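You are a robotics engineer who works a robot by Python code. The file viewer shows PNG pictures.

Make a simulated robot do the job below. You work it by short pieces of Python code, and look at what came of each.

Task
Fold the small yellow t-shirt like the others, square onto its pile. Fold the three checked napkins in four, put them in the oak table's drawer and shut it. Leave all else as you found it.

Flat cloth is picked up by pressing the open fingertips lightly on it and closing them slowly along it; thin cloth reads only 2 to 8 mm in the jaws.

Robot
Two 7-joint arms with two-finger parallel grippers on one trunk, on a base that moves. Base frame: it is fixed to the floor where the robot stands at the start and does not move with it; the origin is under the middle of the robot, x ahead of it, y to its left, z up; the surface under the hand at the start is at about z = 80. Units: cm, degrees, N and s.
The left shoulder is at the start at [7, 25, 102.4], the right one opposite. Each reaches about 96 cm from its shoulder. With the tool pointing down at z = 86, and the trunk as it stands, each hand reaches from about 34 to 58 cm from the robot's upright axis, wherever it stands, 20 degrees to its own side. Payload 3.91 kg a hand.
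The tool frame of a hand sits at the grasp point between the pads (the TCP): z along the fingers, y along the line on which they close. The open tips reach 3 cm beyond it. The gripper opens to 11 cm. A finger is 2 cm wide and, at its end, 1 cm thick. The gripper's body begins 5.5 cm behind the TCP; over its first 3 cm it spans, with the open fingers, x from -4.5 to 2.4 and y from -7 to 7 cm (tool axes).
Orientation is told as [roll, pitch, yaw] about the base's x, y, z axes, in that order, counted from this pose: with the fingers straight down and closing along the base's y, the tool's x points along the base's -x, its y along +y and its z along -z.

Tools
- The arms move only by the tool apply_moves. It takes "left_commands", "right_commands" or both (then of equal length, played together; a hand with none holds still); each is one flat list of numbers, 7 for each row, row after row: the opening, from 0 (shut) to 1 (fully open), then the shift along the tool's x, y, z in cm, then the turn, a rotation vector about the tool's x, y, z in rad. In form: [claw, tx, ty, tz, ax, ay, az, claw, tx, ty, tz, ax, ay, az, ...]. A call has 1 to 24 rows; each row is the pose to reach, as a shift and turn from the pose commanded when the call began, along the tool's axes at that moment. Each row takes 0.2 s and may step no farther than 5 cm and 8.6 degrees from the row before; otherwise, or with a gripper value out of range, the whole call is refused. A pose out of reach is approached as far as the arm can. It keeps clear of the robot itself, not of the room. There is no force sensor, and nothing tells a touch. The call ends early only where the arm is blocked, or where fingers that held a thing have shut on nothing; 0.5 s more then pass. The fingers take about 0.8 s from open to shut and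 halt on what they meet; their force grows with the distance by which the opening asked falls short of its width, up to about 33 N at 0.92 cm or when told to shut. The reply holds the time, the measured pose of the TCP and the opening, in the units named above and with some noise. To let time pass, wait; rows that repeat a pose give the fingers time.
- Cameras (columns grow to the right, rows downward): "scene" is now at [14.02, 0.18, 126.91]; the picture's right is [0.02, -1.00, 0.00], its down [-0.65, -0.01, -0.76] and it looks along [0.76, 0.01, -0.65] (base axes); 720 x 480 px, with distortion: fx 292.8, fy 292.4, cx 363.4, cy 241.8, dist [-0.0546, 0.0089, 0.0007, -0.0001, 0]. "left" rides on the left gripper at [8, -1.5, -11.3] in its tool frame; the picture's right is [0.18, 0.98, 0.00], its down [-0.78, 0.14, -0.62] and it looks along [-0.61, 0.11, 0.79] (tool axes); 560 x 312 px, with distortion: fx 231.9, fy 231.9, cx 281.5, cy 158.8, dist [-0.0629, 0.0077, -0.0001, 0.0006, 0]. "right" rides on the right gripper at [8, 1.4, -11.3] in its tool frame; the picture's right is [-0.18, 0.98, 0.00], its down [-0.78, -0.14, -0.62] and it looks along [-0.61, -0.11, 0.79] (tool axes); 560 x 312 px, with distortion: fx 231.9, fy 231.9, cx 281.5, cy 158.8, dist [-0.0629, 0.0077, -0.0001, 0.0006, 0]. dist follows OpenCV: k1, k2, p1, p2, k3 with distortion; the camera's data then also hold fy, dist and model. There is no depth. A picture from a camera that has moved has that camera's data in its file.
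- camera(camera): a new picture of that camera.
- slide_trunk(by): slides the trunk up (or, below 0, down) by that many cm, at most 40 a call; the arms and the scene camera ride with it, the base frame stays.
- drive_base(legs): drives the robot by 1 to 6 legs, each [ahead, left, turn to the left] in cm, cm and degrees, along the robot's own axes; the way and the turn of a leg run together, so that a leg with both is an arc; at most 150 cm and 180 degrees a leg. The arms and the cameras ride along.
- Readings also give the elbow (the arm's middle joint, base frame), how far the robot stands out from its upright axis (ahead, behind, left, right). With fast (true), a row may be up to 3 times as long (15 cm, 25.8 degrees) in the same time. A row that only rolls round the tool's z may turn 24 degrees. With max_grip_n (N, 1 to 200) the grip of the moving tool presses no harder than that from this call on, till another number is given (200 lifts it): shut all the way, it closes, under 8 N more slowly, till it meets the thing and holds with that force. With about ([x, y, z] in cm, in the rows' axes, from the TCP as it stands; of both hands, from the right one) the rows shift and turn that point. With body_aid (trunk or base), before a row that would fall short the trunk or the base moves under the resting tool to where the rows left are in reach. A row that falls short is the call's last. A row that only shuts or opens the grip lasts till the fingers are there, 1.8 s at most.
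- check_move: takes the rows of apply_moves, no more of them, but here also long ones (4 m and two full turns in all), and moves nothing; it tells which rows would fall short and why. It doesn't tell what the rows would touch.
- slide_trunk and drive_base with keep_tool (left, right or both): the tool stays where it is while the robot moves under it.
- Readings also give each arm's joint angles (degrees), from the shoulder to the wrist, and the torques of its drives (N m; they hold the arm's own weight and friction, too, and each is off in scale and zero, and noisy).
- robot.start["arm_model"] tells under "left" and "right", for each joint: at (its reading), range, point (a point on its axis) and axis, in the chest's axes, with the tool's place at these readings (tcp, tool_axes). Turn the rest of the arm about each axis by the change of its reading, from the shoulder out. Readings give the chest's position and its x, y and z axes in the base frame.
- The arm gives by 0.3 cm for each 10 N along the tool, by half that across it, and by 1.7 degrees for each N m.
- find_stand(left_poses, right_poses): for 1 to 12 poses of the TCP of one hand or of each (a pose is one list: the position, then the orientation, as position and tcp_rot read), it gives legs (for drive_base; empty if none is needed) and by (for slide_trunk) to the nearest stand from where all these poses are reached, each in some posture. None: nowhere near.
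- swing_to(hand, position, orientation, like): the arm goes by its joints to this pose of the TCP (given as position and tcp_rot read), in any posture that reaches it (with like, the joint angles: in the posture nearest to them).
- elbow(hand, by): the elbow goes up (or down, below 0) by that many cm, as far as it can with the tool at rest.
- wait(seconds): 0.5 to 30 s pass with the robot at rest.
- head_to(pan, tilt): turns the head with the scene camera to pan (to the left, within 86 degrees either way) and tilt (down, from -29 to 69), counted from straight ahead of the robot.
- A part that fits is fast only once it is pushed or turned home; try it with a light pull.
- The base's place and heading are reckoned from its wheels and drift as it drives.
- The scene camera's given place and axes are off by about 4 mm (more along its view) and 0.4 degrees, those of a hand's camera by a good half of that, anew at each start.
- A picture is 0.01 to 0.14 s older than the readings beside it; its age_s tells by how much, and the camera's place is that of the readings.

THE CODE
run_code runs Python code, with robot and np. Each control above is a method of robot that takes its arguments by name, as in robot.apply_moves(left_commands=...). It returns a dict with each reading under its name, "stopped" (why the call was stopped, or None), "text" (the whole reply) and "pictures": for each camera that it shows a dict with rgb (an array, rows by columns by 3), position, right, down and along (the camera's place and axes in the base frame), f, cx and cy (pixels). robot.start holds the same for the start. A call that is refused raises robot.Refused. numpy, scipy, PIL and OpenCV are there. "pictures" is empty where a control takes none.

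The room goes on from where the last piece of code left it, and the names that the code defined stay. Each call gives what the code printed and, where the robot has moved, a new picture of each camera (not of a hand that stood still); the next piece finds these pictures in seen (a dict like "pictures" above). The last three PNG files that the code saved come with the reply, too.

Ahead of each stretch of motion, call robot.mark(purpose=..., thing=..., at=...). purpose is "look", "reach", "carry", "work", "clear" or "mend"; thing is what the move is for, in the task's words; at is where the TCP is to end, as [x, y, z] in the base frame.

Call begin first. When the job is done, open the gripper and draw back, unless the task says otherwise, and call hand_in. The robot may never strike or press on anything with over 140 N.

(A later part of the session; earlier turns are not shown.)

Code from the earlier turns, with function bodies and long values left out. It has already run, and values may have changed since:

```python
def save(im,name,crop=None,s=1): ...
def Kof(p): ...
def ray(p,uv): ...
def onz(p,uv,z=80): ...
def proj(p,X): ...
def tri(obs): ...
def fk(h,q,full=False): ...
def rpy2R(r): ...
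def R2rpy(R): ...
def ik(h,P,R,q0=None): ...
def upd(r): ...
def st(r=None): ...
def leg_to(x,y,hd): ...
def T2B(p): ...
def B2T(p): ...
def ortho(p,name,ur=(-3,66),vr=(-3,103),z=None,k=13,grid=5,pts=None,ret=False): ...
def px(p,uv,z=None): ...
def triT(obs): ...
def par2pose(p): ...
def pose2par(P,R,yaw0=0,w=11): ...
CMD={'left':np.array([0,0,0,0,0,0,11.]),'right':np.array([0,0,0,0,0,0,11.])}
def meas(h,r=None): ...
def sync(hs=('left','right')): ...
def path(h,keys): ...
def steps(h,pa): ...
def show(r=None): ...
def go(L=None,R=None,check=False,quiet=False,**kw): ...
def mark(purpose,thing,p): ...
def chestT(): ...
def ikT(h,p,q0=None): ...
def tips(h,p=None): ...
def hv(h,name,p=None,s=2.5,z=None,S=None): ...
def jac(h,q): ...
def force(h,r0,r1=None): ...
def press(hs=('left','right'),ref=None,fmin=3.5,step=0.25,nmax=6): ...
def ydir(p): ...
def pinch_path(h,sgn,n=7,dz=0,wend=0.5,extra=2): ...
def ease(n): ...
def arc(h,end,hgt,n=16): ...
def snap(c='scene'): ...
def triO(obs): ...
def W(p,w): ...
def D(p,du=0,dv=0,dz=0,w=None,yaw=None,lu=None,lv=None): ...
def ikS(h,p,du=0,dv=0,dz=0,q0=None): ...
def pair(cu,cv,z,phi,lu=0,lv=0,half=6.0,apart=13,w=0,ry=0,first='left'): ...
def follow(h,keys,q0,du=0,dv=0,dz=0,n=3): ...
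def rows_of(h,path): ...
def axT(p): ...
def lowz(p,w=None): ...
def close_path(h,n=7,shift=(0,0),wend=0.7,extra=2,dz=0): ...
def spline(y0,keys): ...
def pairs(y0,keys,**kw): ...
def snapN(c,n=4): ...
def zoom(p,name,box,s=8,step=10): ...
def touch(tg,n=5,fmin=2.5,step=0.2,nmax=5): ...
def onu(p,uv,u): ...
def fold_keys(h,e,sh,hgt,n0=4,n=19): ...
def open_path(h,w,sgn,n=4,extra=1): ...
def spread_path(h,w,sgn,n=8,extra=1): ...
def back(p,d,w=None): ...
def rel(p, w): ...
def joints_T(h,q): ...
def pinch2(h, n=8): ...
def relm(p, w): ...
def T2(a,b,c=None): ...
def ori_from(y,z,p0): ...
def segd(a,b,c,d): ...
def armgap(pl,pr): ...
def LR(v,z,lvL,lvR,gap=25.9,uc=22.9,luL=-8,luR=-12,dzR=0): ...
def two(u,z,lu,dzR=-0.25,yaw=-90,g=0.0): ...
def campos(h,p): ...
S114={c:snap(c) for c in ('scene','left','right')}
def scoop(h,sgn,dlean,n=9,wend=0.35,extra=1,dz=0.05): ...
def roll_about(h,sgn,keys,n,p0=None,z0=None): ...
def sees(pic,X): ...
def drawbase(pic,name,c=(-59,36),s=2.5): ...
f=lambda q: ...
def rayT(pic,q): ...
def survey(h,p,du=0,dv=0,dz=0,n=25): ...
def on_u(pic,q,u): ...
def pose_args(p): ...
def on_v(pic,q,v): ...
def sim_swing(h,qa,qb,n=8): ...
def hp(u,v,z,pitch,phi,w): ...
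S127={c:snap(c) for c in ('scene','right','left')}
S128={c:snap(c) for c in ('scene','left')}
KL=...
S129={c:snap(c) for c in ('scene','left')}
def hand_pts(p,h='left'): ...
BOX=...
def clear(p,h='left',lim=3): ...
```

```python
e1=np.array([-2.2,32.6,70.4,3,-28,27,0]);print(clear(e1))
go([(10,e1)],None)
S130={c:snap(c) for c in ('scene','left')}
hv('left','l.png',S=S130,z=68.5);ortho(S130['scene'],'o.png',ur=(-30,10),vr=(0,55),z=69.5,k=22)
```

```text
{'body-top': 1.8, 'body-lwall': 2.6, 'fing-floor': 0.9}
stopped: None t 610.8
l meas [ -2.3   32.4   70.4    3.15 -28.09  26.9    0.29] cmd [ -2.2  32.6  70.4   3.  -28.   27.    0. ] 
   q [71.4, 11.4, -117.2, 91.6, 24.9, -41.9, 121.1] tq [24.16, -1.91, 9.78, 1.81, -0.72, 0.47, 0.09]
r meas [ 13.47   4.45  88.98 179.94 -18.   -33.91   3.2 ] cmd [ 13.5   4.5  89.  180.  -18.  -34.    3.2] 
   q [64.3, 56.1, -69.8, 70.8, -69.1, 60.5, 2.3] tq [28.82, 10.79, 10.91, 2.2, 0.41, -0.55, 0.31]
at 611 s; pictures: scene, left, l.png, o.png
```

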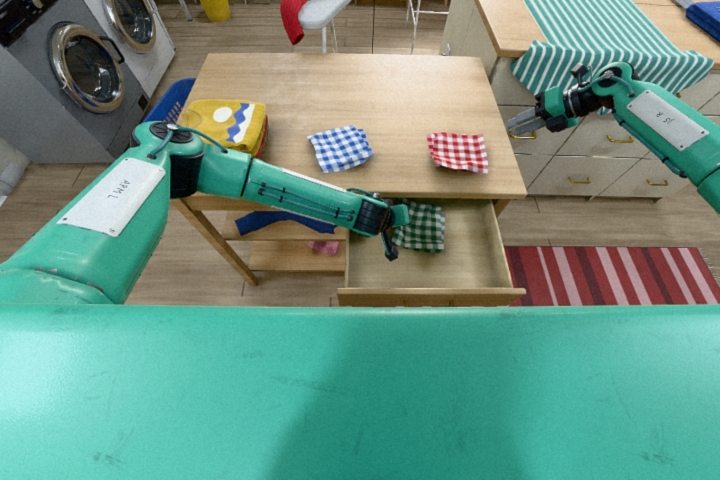

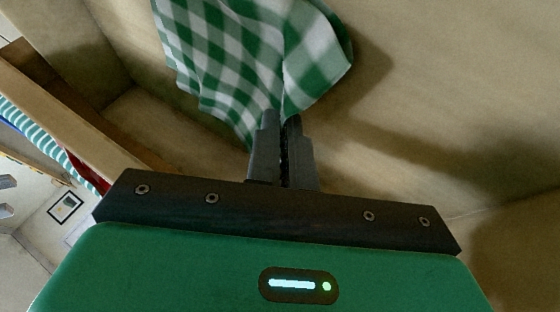

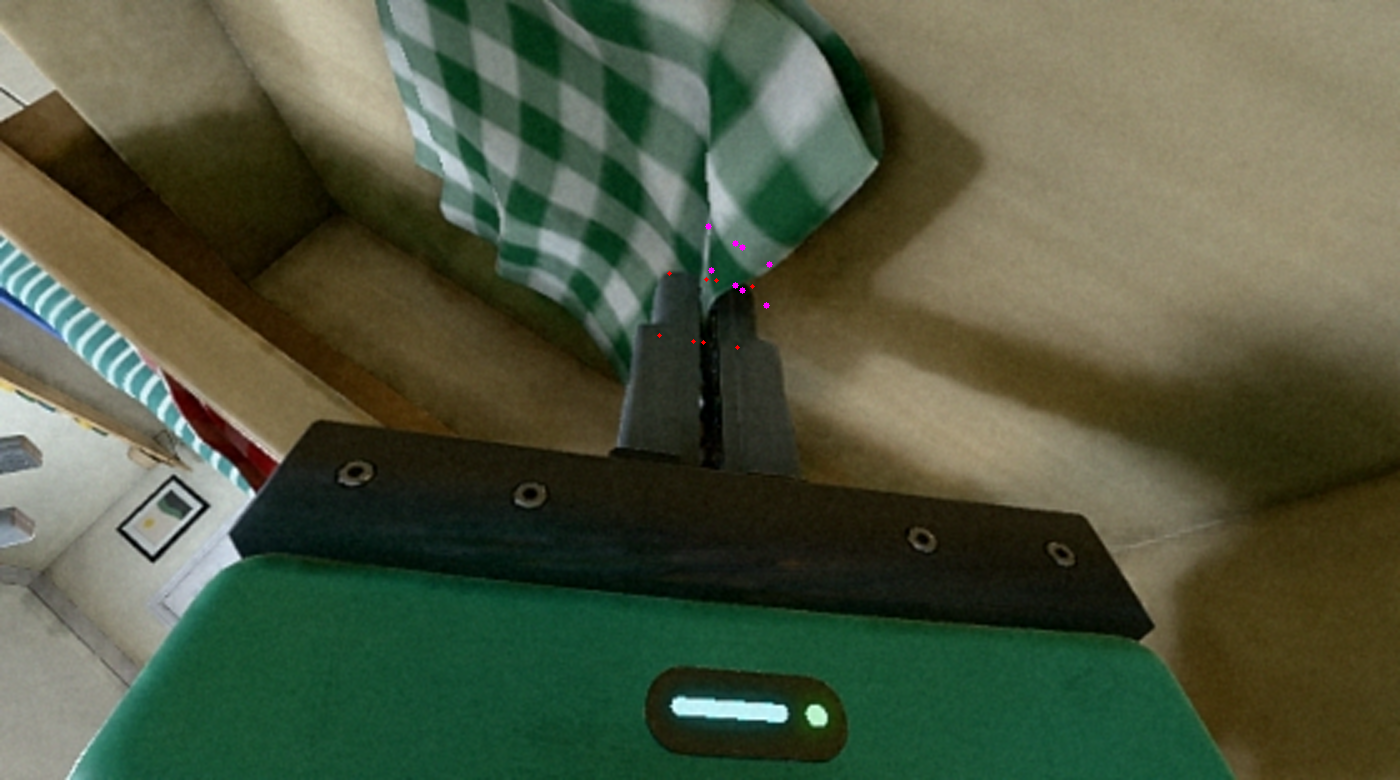

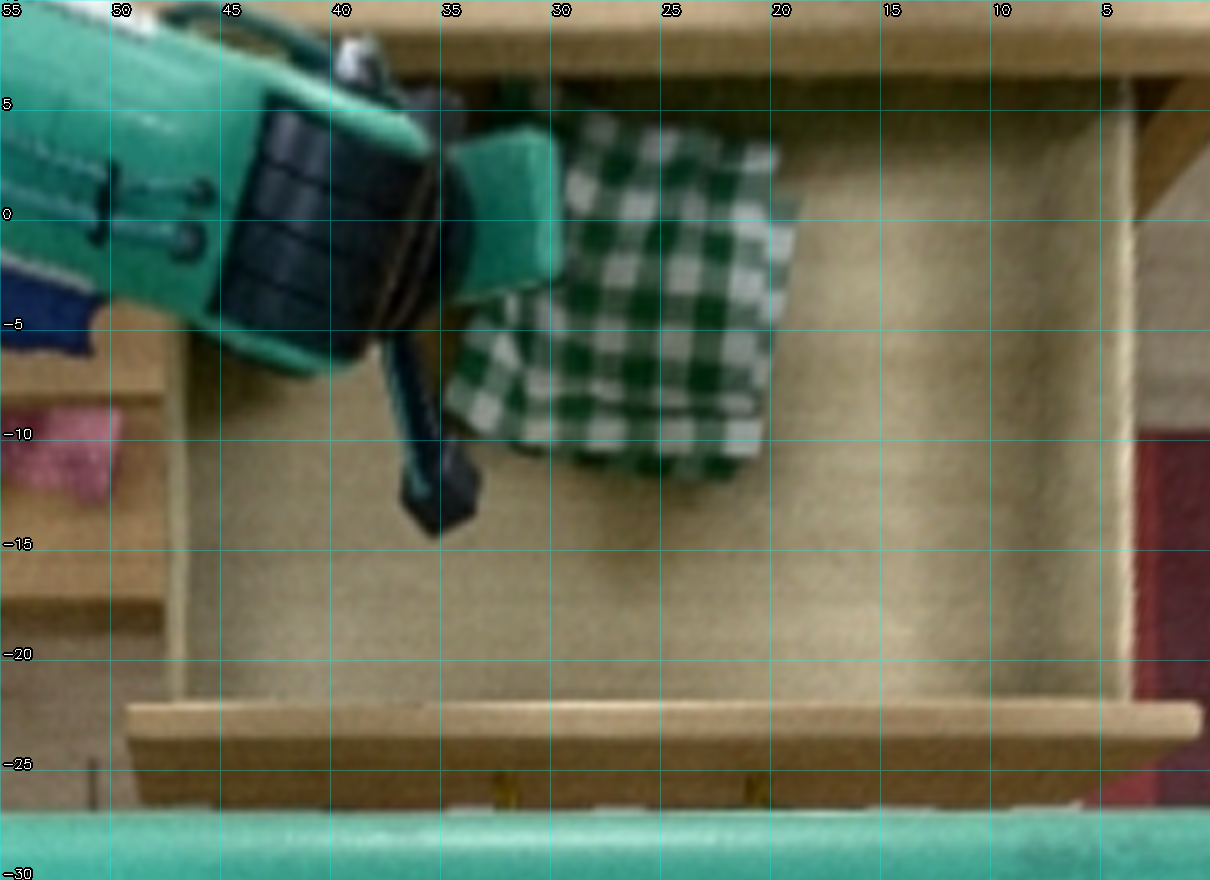

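```python
e2=np.array([-1.7,32.6,70.4,19,-30,25,0]);print(clear(e2))
a1=relm(e2,2.0);a2=back(a1,3.5);print(clear(a1),clear(a2))
go([(7,e2)],None,check=True)
go([(7,e2)],None)
S131={c:snap(c) for c in ('scene','left')}
hv('left','l.png',S=S131,z=68.5);ortho(S131['scene'],'o.png',ur=(-30,10),vr=(0,55),z=69.5,k=22)
```

```text
{'body-top': 1.3, 'body-lwall': 2.4, 'fing-floor': 0.9}
{'body-top': 1.3, 'fing-top': 2.8, 'fing-floor': 1.0} {}
{'left': array([0.1, 3.3])} every row is in reach
stopped: None t 612.8
l meas [ -1.74  32.43  70.45  18.86 -30.21  25.3    0.26] cmd [ -1.7  32.6  70.4  19.  -30.   25.    0. ] 
   q [67.2, 12.4, -111.8, 91.2, 23.3, -46.4, 131.4] tq [23.46, -2.01, 8.77, 1.97, -0.59, 0.58, 0.03]
r meas [ 13.47   4.45  88.99 179.94 -18.   -33.91   3.2 ] cmd [ 13.5   4.5  89.  180.  -18.  -34.    3.2] 
   q [64.3, 56.1, -69.8, 70.8, -69.1, 60.5, 2.3] tq [29.04, 10.19, 11.61, 2.15, 0.49, -0.61, 0.22]
at 613 s; pictures: scene, left, l.png, o.png
```

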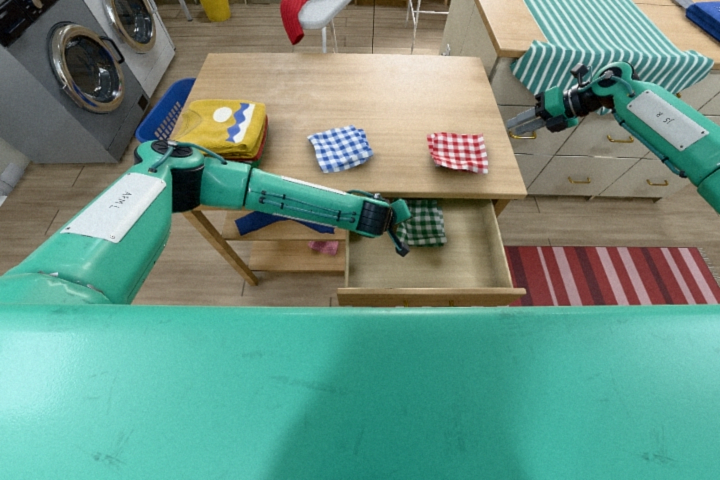

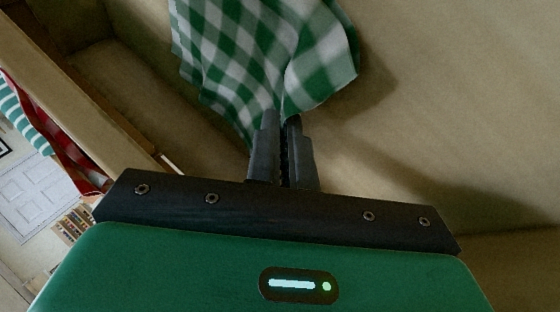

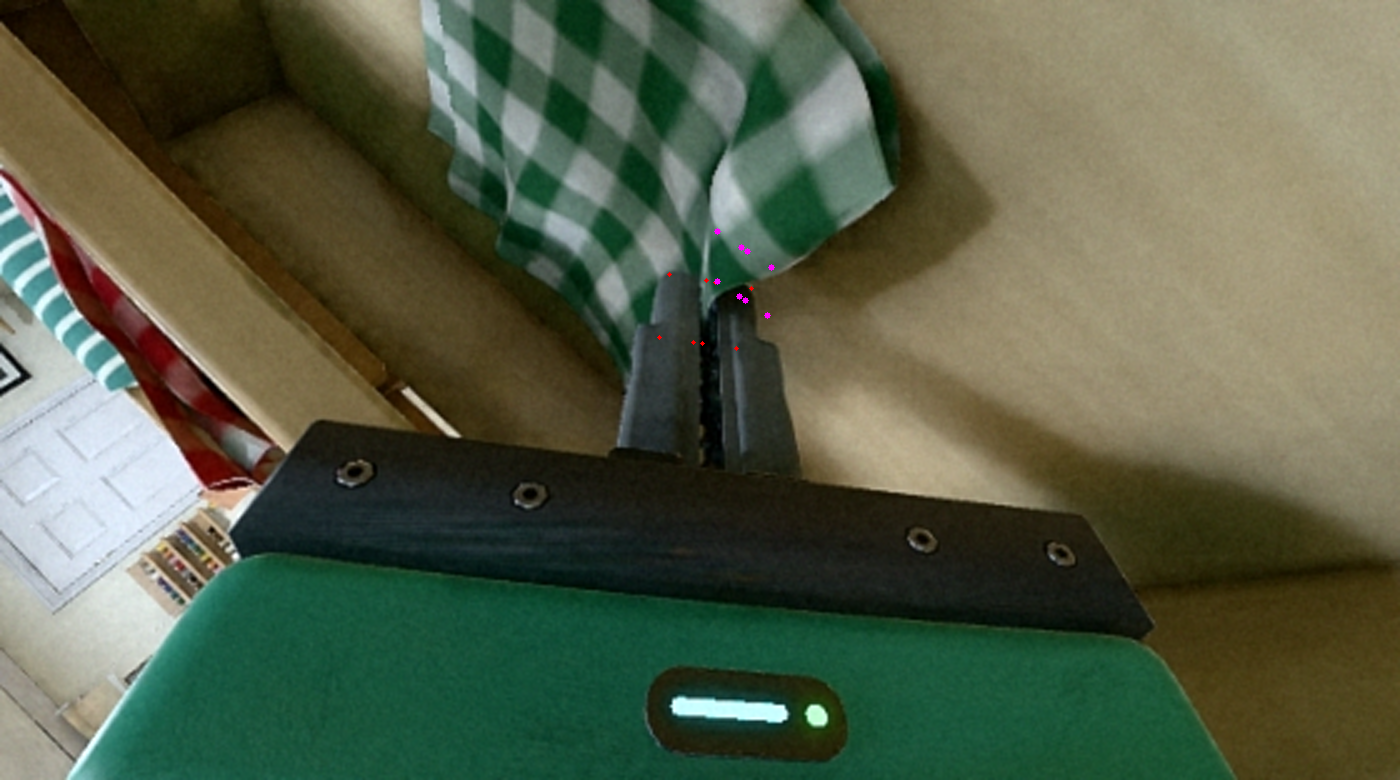

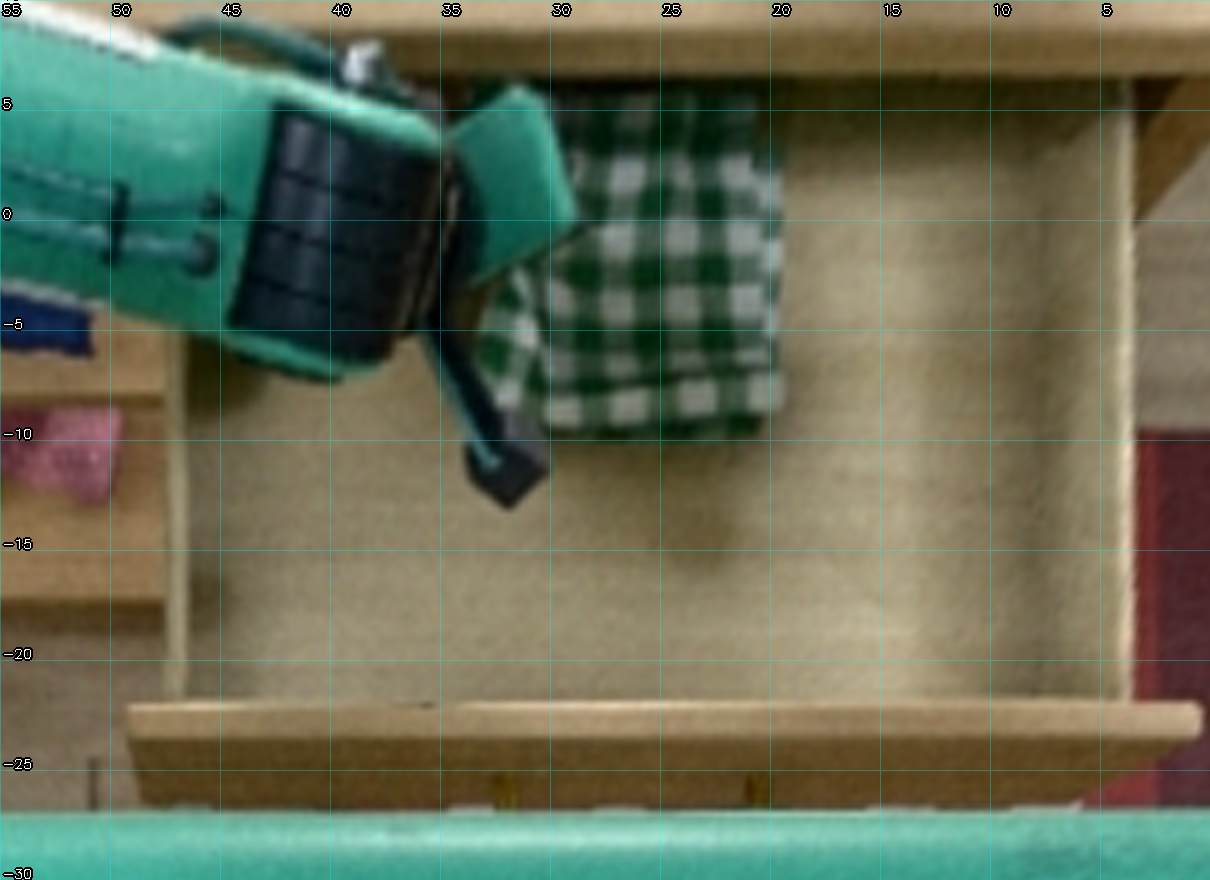

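```python
a1=relm(CMD['left'],2.0);a2=back(a1,3.5)
n1=np.array([-10,31,77.5,9,-18,12,5]);n2=np.array([-14.6,27.3,74,2,-8,2,7]);n3=np.array([-14.3,27,69.7,0,-6,0,7]);n4=D(n3,du=5.2)
KL=[(2,a1),(6,a2),(11,n1),(15,n2),(18,n3),(24,n4)]
P=path('left',KL)
print([clear(p,lim=1.6) for p in P]);go(KL,None,check=True)
```

```text
[{'body-top': 1.3, 'fing-floor': 0.9}, {'body-top': 1.3, 'fing-floor': 1.0}, {'body-top': 1.6, 'fing-floor': 1.5}, {}, {}, {}, {}, {}, {}, {}, {}, {}, {}, {}, {}, {}, {}, {'fing-floor': 1.1}, {'fing-floor': 1.1}, {'fing-floor': 1.1}, {'fing-floor': 1.1}, {'fing-floor': 1.1}, {'fing-floor': 1.1}, {'fing-floor': 1.1}]
{'left': array([2.1, 5.5])} every row is in reach
at 613 s; pictures: scene
```

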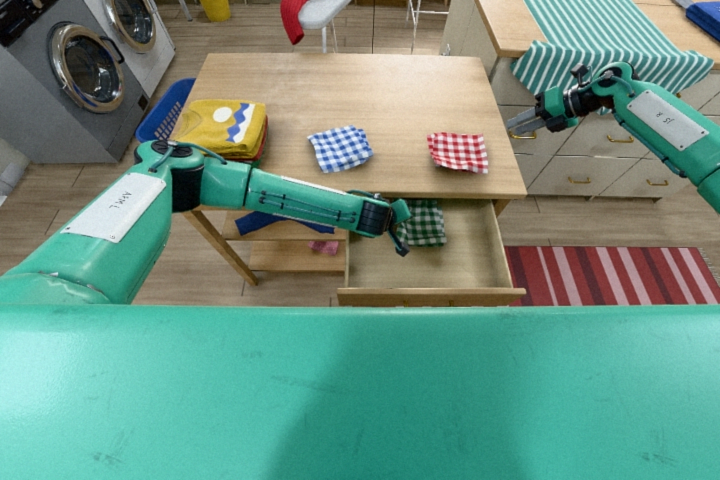

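```python
mark('clear','green checked napkin',n2)
go(KL[:4],None)
S132={c:snap(c) for c in ('scene','left')}
hv('left','l.png',S=S132,z=68.5);ortho(S132['left'],'o.png',ur=(-22,12),vr=(8,46),z=70,k=26)
```

```text
stopped: None t 616.5
l meas [-14.71  27.12  74.11   1.72  -7.87   2.05   7.07] cmd [-14.6  27.3  74.    2.   -8.    2.    7. ] 
   q [77.4, -6.5, -114.3, 89.9, 67.8, -68.6, 106.7] tq [22.86, -2.44, 9.82, 1.56, -0.43, 0.49, 0.08]
r meas [ 13.47   4.45  88.99 179.94 -18.   -33.91   3.2 ] cmd [ 13.5   4.5  89.  180.  -18.  -34.    3.2] 
   q [64.3, 56.1, -69.8, 70.9, -69.2, 60.5, 2.5] tq [28.71, 9.72, 11.76, 2.5, 0.45, -0.5, 0.25]
at 617 s; pictures: scene, left, l.png, o.png
```

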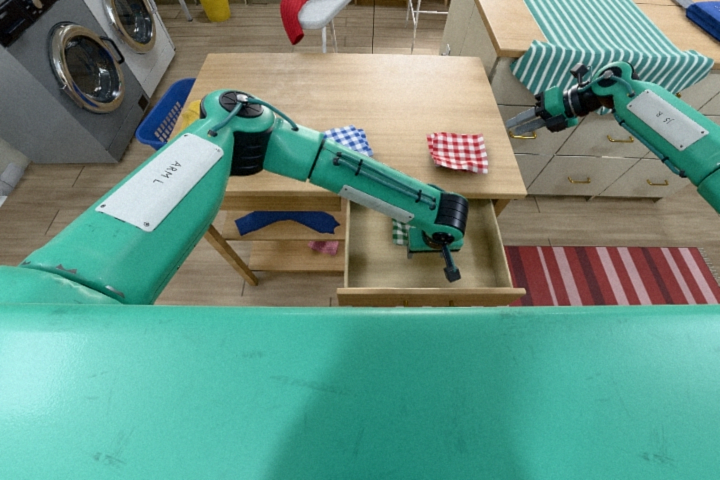

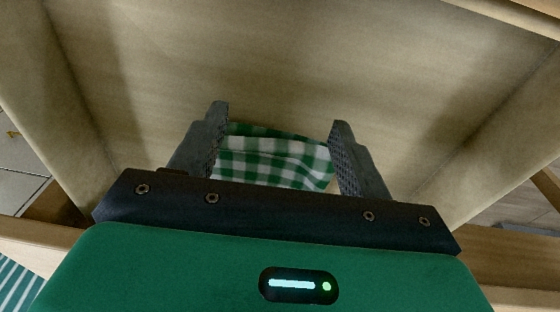

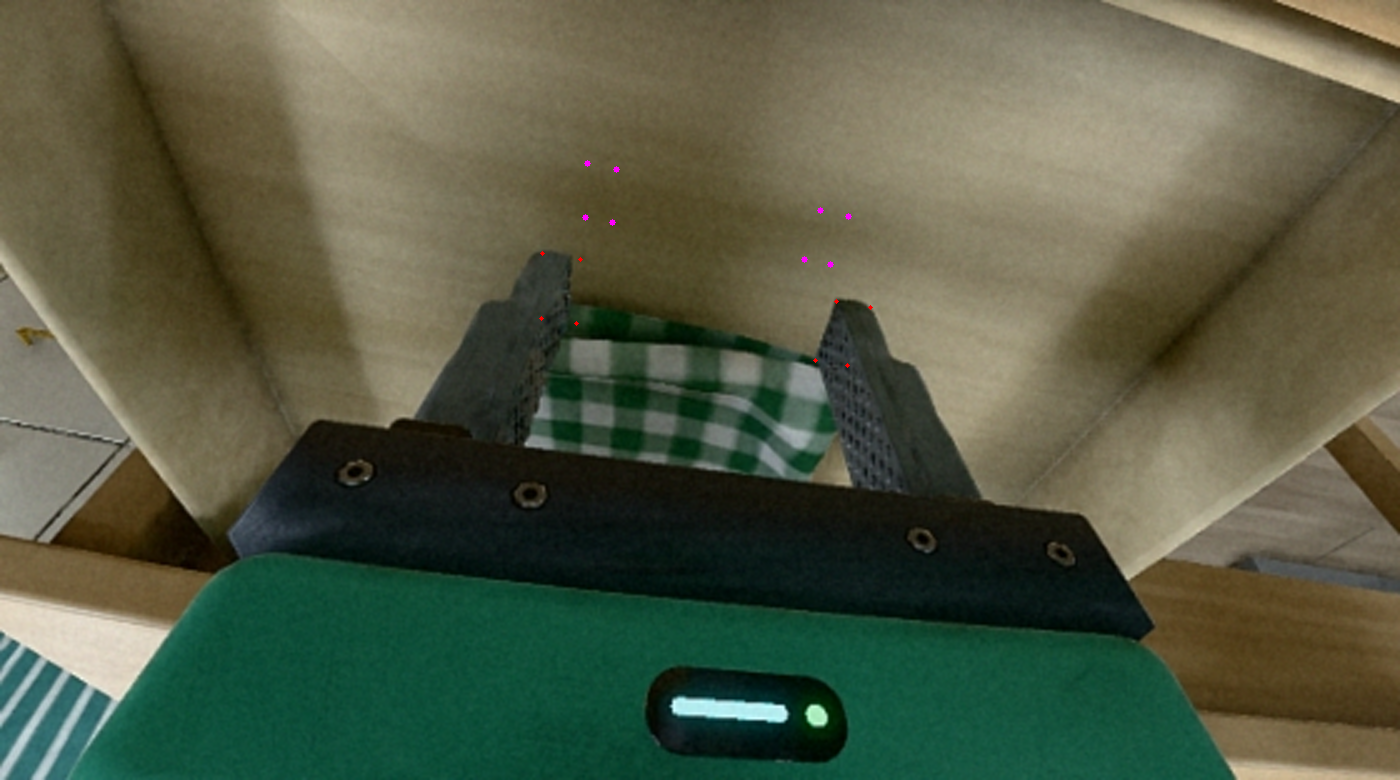

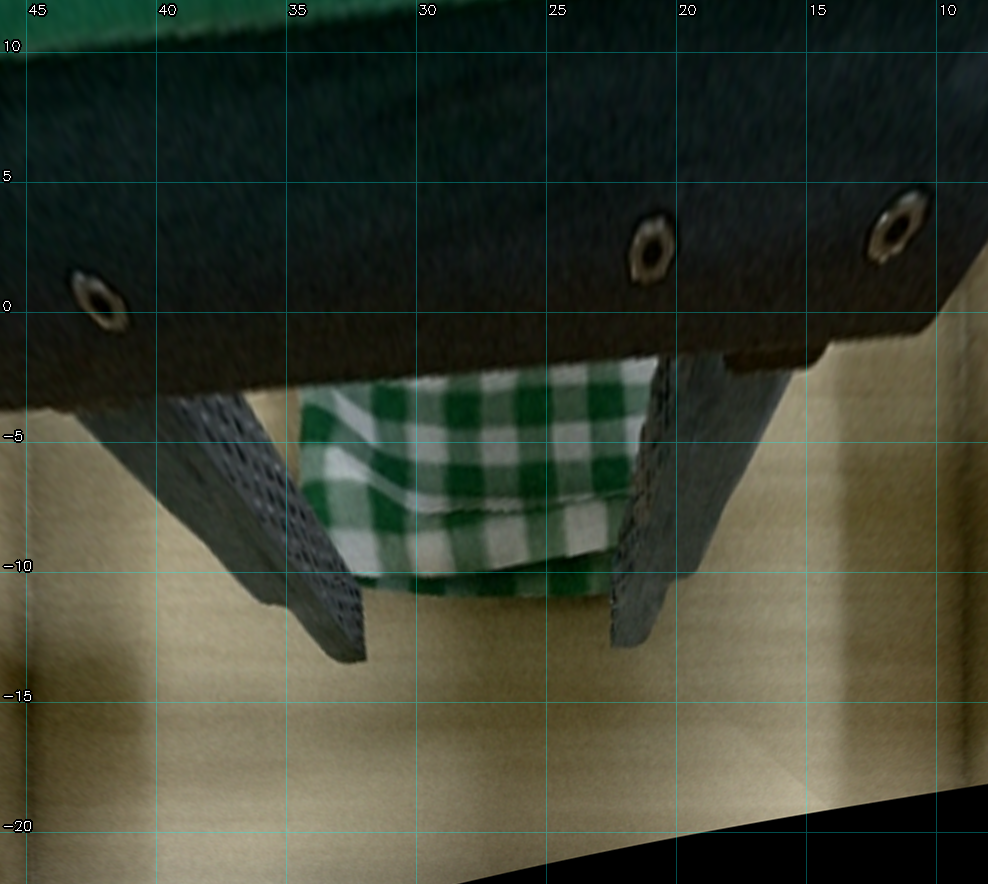

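```python
n3=np.array([-13.4,27.2,69.7,0,-6,0,7]);n4=D(n3,du=4.3)
mark('work','green checked napkin',n4)
go([(4,n3),(10,n4)],None,quiet=True)
S133={c:snap(c) for c in ('left',)}
pB=np.array([11.8,58.0,87,21,-12,28,3.4])
KL=[(2,D(n4,du=-1.5,dz=0.6)),(7,[-12,31,81,3,-7,5,5.5]),(12,[-4,44,91,11,-9,15,4]),(17,[8,55.5,91,19,-11,25,3.4]),(20,pB)]
print([clear(p,lim=2.5) for p in path('left',KL)]);go(KL,None,check=True)
mark('reach','blue checked napkin',D(pB,dz=-5))
go(KL,None)
S134={c:snap(c) for c in ('scene','left','right')}
hv('left','l.png',S=S134);ortho(S134['scene'],'o.png',ur=(-30,10),vr=(0,55),z=69.5,k=22)
```

```text
[{'fing-floor': 1.3}, {'fing-floor': 1.7}, {}, {}, {}, {}, {}, {}, {}, {}, {}, {}, {}, {}, {}, {}, {}, {}, {}, {'body-pile': 1.4}]
{'left': array([4.4, 3. ])} every row is in reach
stopped: None t 624.2
l meas [ 11.76  57.8   87.08  21.05 -12.06  27.82   3.36] cmd [ 11.8  58.   87.   21.  -12.   28.    3.4] 
   q [81.6, 39.7, -96.2, 84.3, 97.2, -50.7, 60.7] tq [27.38, 0.28, 10.8, 1.1, 0.03, 0.75, 0.17]
r meas [ 13.46   4.45  88.99 179.94 -18.   -33.91   3.2 ] cmd [ 13.5   4.5  89.  180.  -18.  -34.    3.2] 
   q [64.2, 56.2, -69.8, 70.8, -69.0, 60.5, 2.2] tq [29.47, 10.04, 11.45, 2.41, 0.45, -0.58, 0.26]
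at 624 s; pictures: scene, left, l.png, o.png
```

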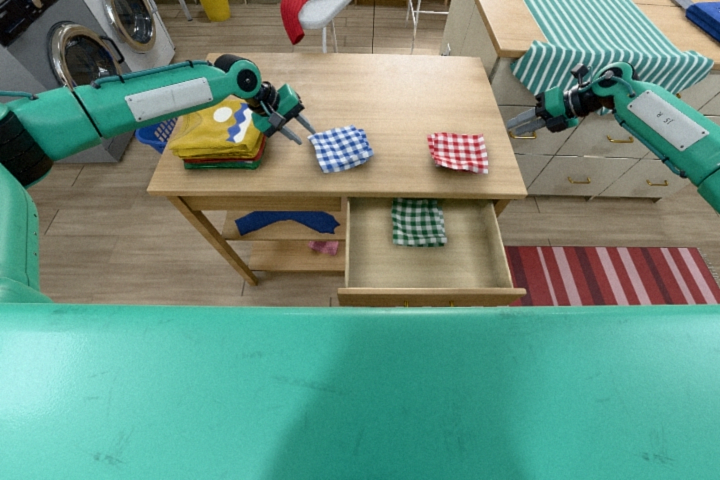

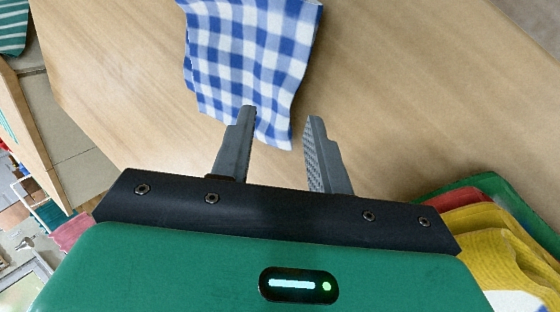

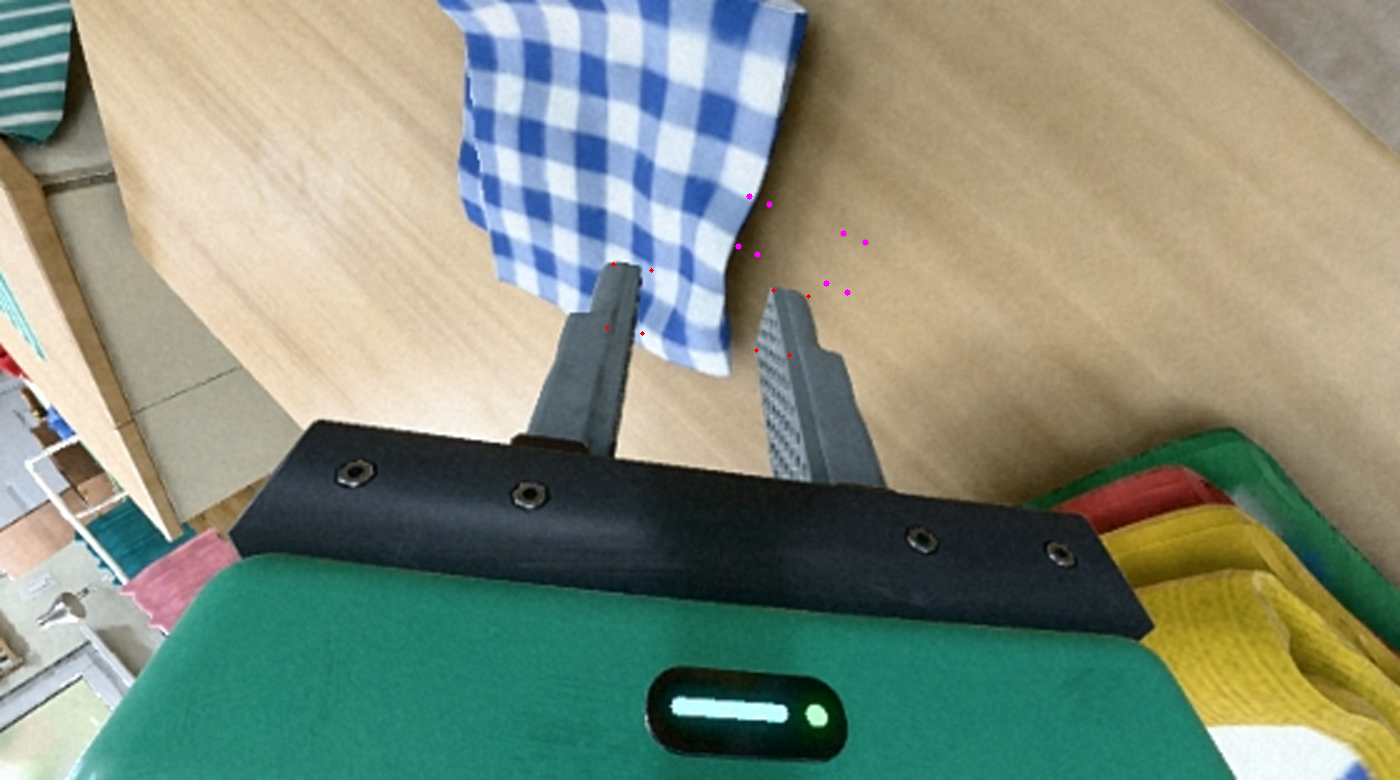

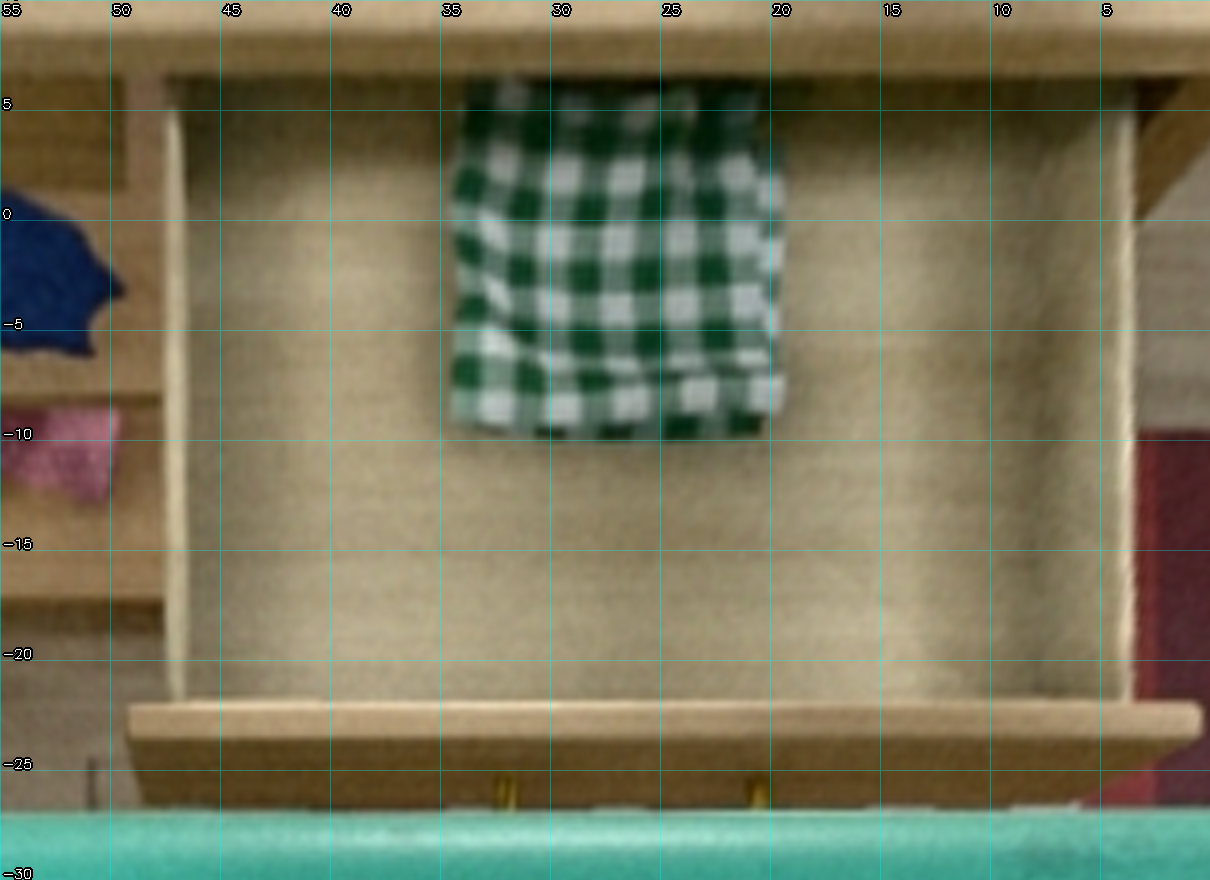

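```python
hv('left','l.png',S=S133,z=68.5,p=n4);ortho(S133['left'],'o.png',ur=(-22,12),vr=(8,46),z=69.5,k=26)
zoom(S133['left'],'a.png',(190,70,370,190),s=7)
```

```text
at 624 s; pictures: l.png, o.png, a.png
```

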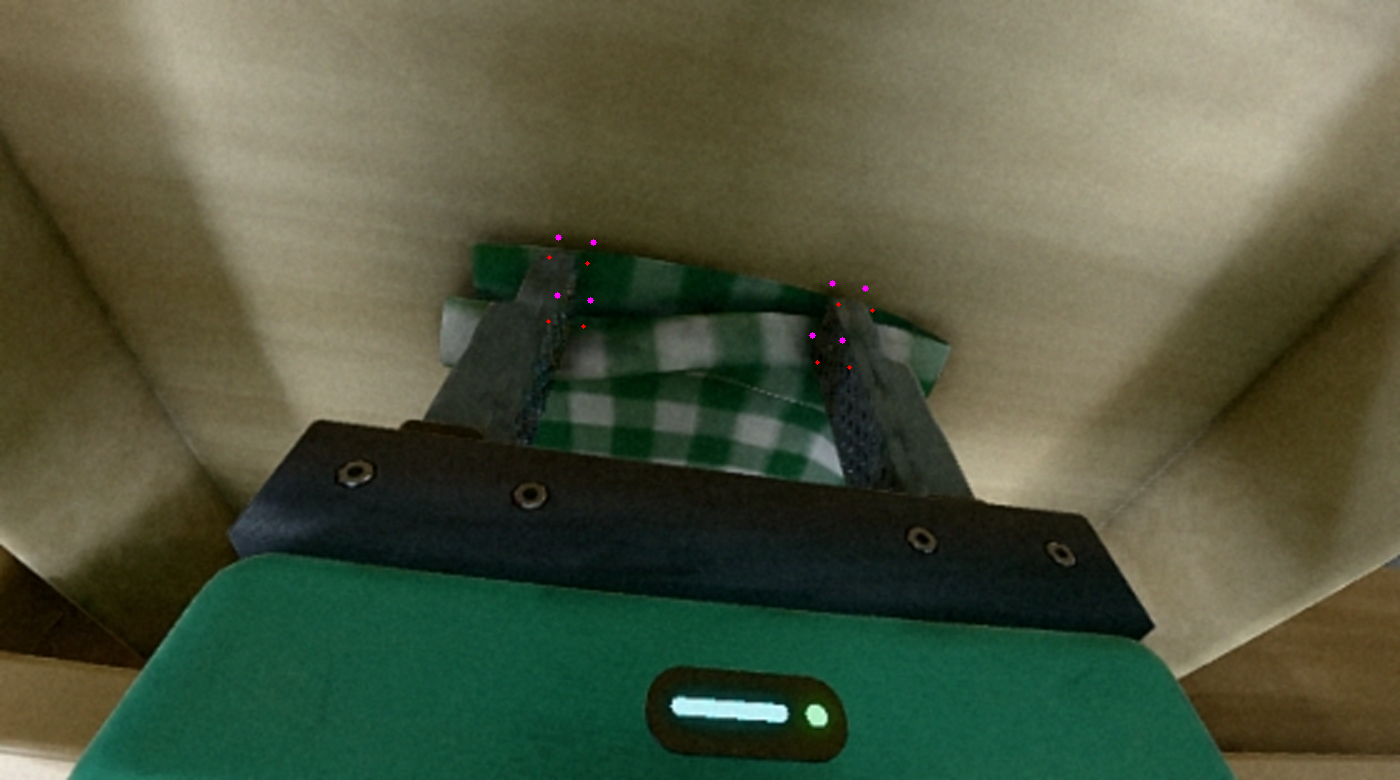

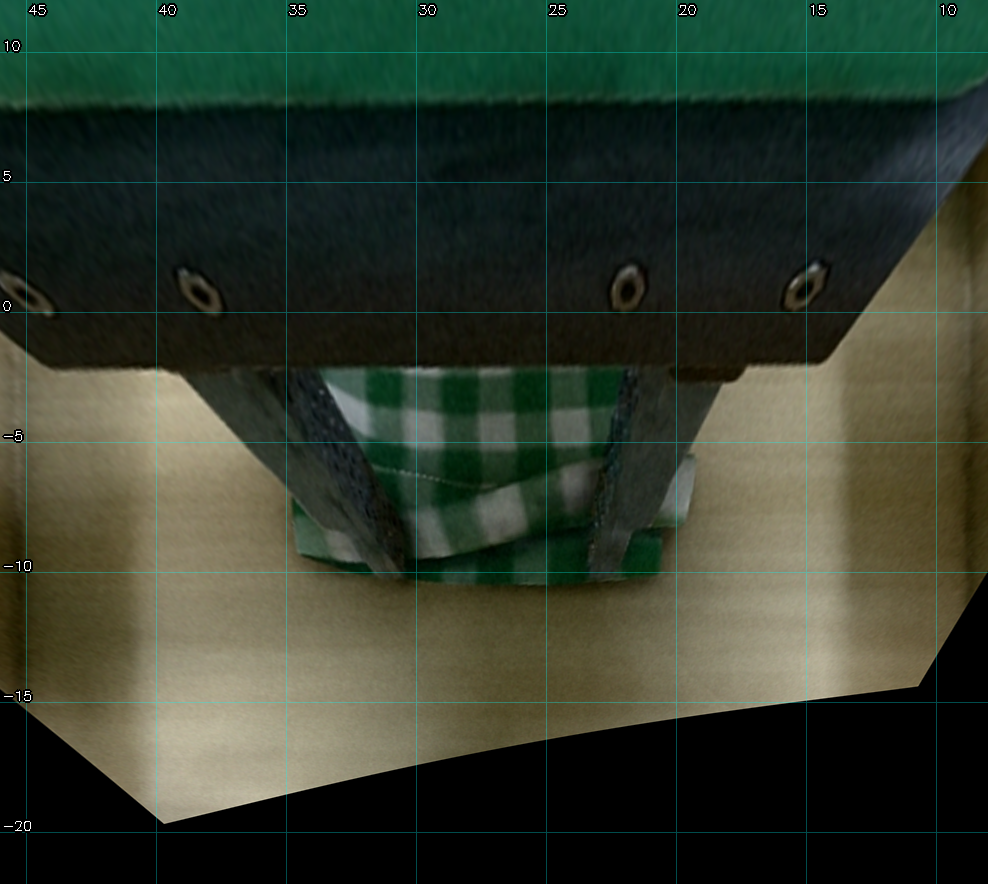

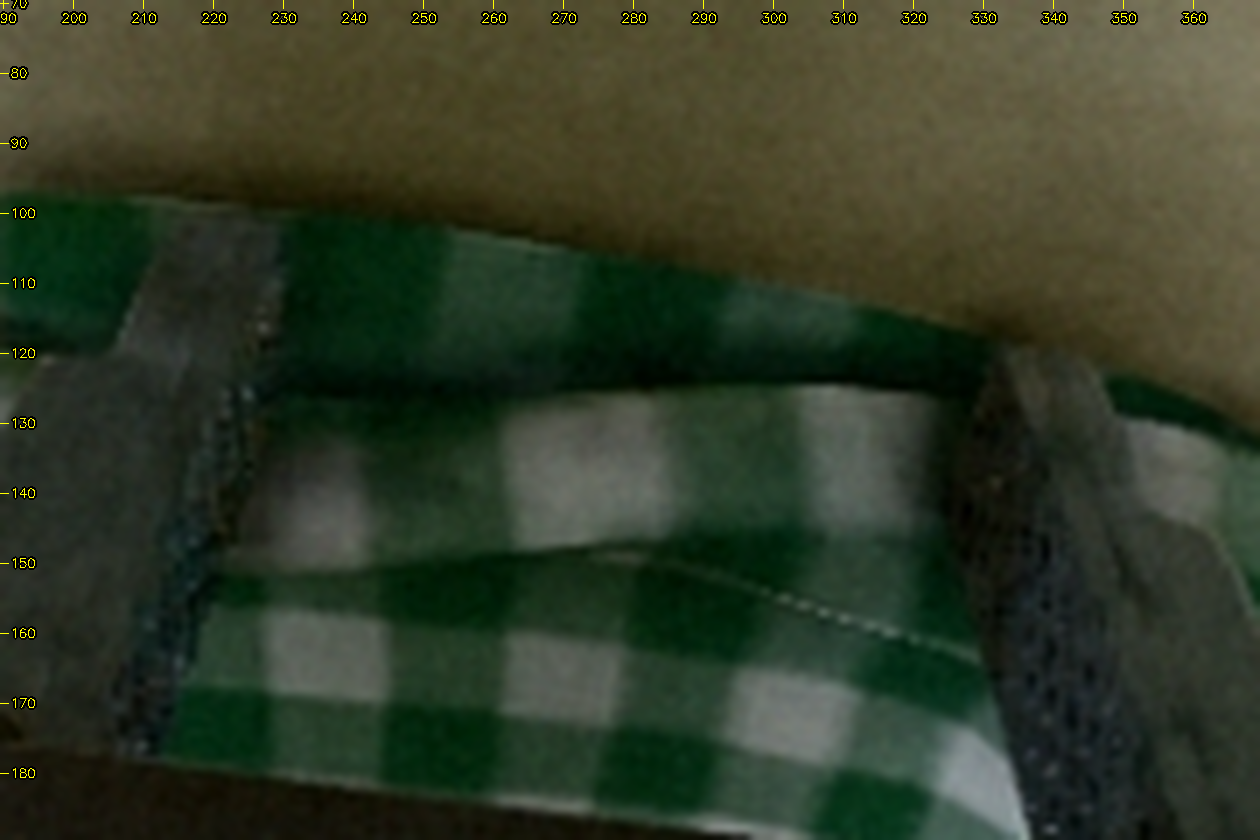

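```python
print('green low roll',triT([(S132['left'],(252.5,124)),(S133['left'],(253,103))]),triT([(S132['left'],(285,130)),(S133['left'],(293,109))]))
print('front wall inner top',px(S132['left'],f((1105,0)),77),px(S132['left'],f((1398,103)),77),px(S132['left'],f((1105,0)),75))
for pic,qs in ((S132['left'],((110,10),(270,380),(1390,125),(1040,480))),(S133['left'],((5,135),(215,475),(1395,255),(1115,510))),(S129['left'],((225,10),(380,330),(1395,415),(1130,565))),(S128['left'],((622,10),(607,375),(1395,255),(1110,490)))):
    print([[round(float(px(pic,f(q),z)[1]),1) for q in qs] for z in (67.5,68.5)])
zoom(S134['left'],'a.png',(170,0,340,160),s=6);zoom(S134['scene'],'b.png',(295,115,385,180),s=12);zoom(S127['right'],'c.png',(195,20,325,175),s=6)
```

```text
green low roll (array([-9.62, 24.8 , 68.21]), array([0.04, 0.04])) (array([-9.18, 28.09, 67.47]), array([0.17, 0.17]))
front wall inner top [-24.02  31.42  77.  ] [-24.05  37.03  77.  ] [-23.92  32.5   75.  ]
[[6.5, 6.6, 47.8, 47.8], [7.5, 7.6, 46.7, 46.7]]
[[6.5, 6.6, 48.4, 48.2], [7.7, 7.8, 46.9, 46.7]]
[[5.0, 4.1, 47.1, 47.3], [7.5, 6.7, 46.4, 46.6]]
[[7.1, 7.5, 47.8, 47.7], [7.4, 7.8, 46.6, 46.6]]
at 624 s; pictures: a.png, b.png, c.png
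```

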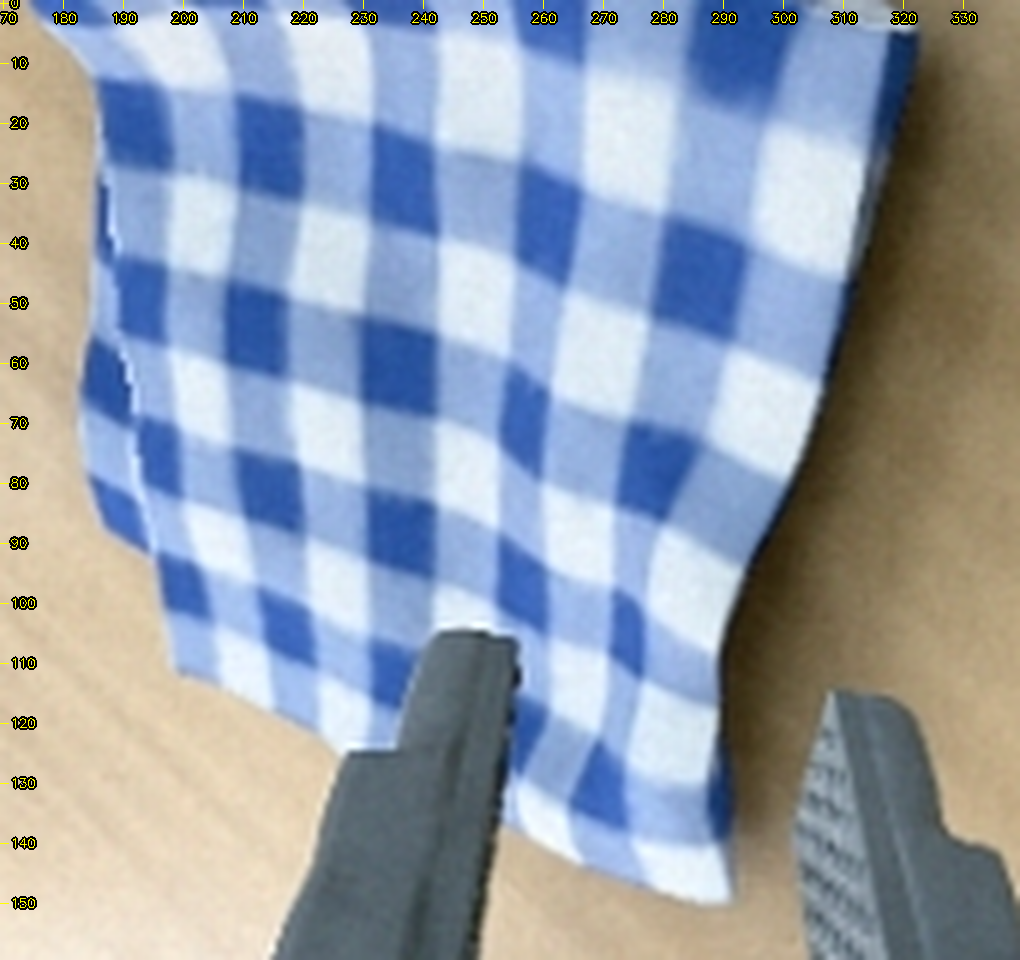

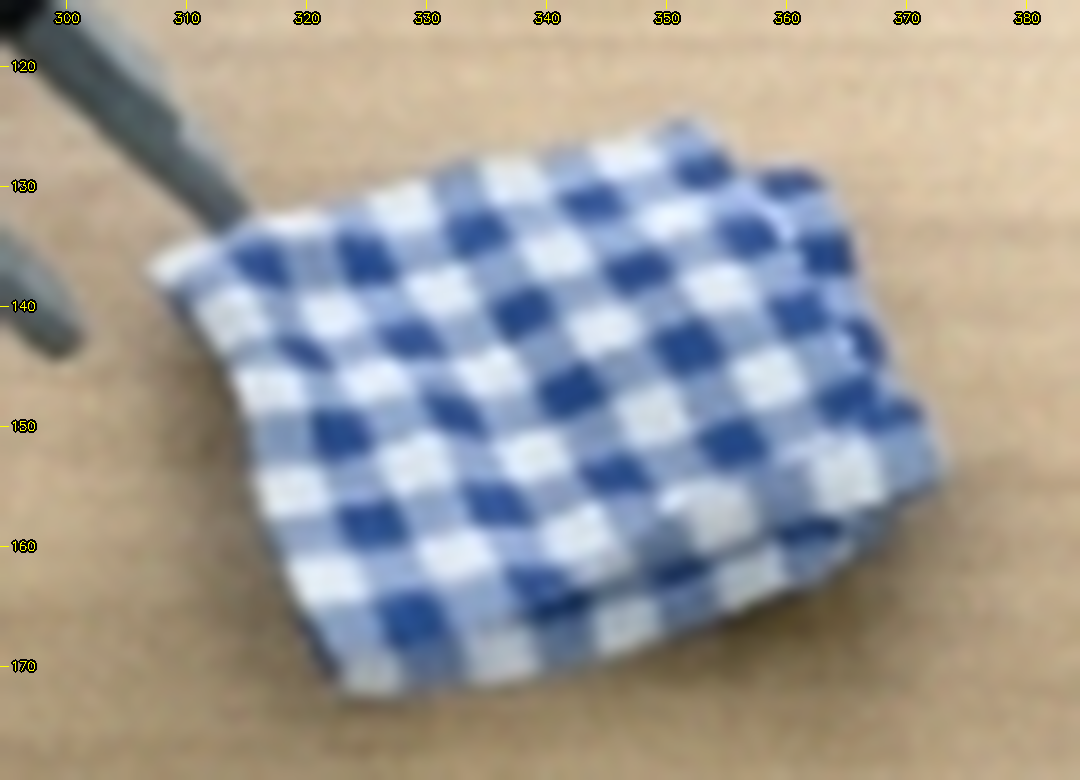

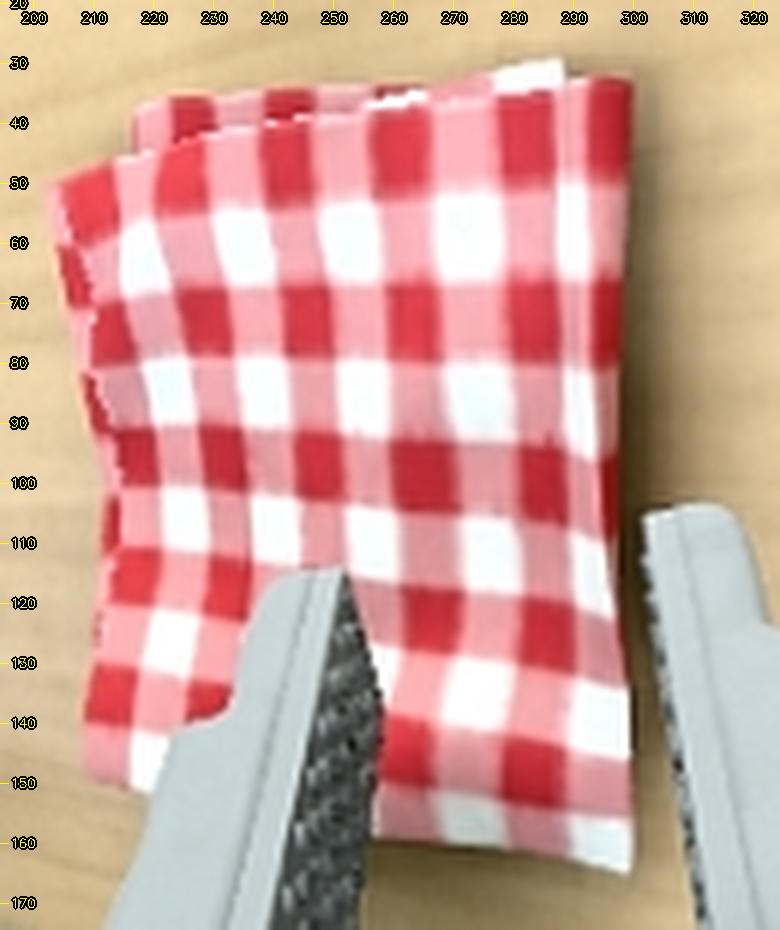

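```python
BOX['front']=([-25.9,4.4,66.3],[-24.0,49.3,77.2])
S=S134
for n,a,b in (('farcorner',(291,150),(307,137)),('W2',(282,124),(313.5,141)),('W3',(285,97),(317,147)),('W4',(297,68),(318.5,155)),('W5',(305,33),(321.5,163)),('e3',(294,94),(315,149)),('e4',(301,80),(315.5,153.5)),('e4n',(307,64),(316,158)),('d',(278,78),(322.5,150.5)),('d',(287,48),(325.5,158)),('w',(270,62),(329,153.5)),('w',(266,88),(325.5,146))):
    print(n,triT([(S['left'],a),(S['scene'],b)]))
zoom(S134['scene'],'b.png',(415,120,505,185),s=12);zoom(S127['left'],'c.png',(45,82,165,178),s=9);zoom(S114['right'],'a.png',(230,0,390,150),s=6)
```

```text
farcorner (array([17.96, 58.9 , 81.59]), array([0.32, 0.32]))
W2 (array([15.53, 56.72, 82.46]), array([0.27, 0.27]))
W3 (array([12.93, 55.55, 82.75]), array([0.3, 0.3]))
W4 (array([10.26, 54.99, 82.51]), array([0.29, 0.29]))
W5 (array([ 7.81, 54.02, 82.19]), array([0.22, 0.22]))
e3 (array([12.08, 56.05, 82.83]), array([0.33, 0.33]))
e4 (array([10.8 , 55.83, 82.53]), array([0.28, 0.28]))
e4n (array([ 9.43, 55.55, 82.38]), array([0.19, 0.19]))
d (array([12.2 , 54.02, 82.28]), array([0.23, 0.23]))
d (array([ 9.86, 53.16, 81.82]), array([0.3, 0.3]))
w (array([12.01, 52.3 , 81.39]), array([0.21, 0.21]))
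w (array([14.06, 53.36, 82.01]), array([0.31, 0.31]))
at 624 s; pictures: b.png, c.png, a.png
```

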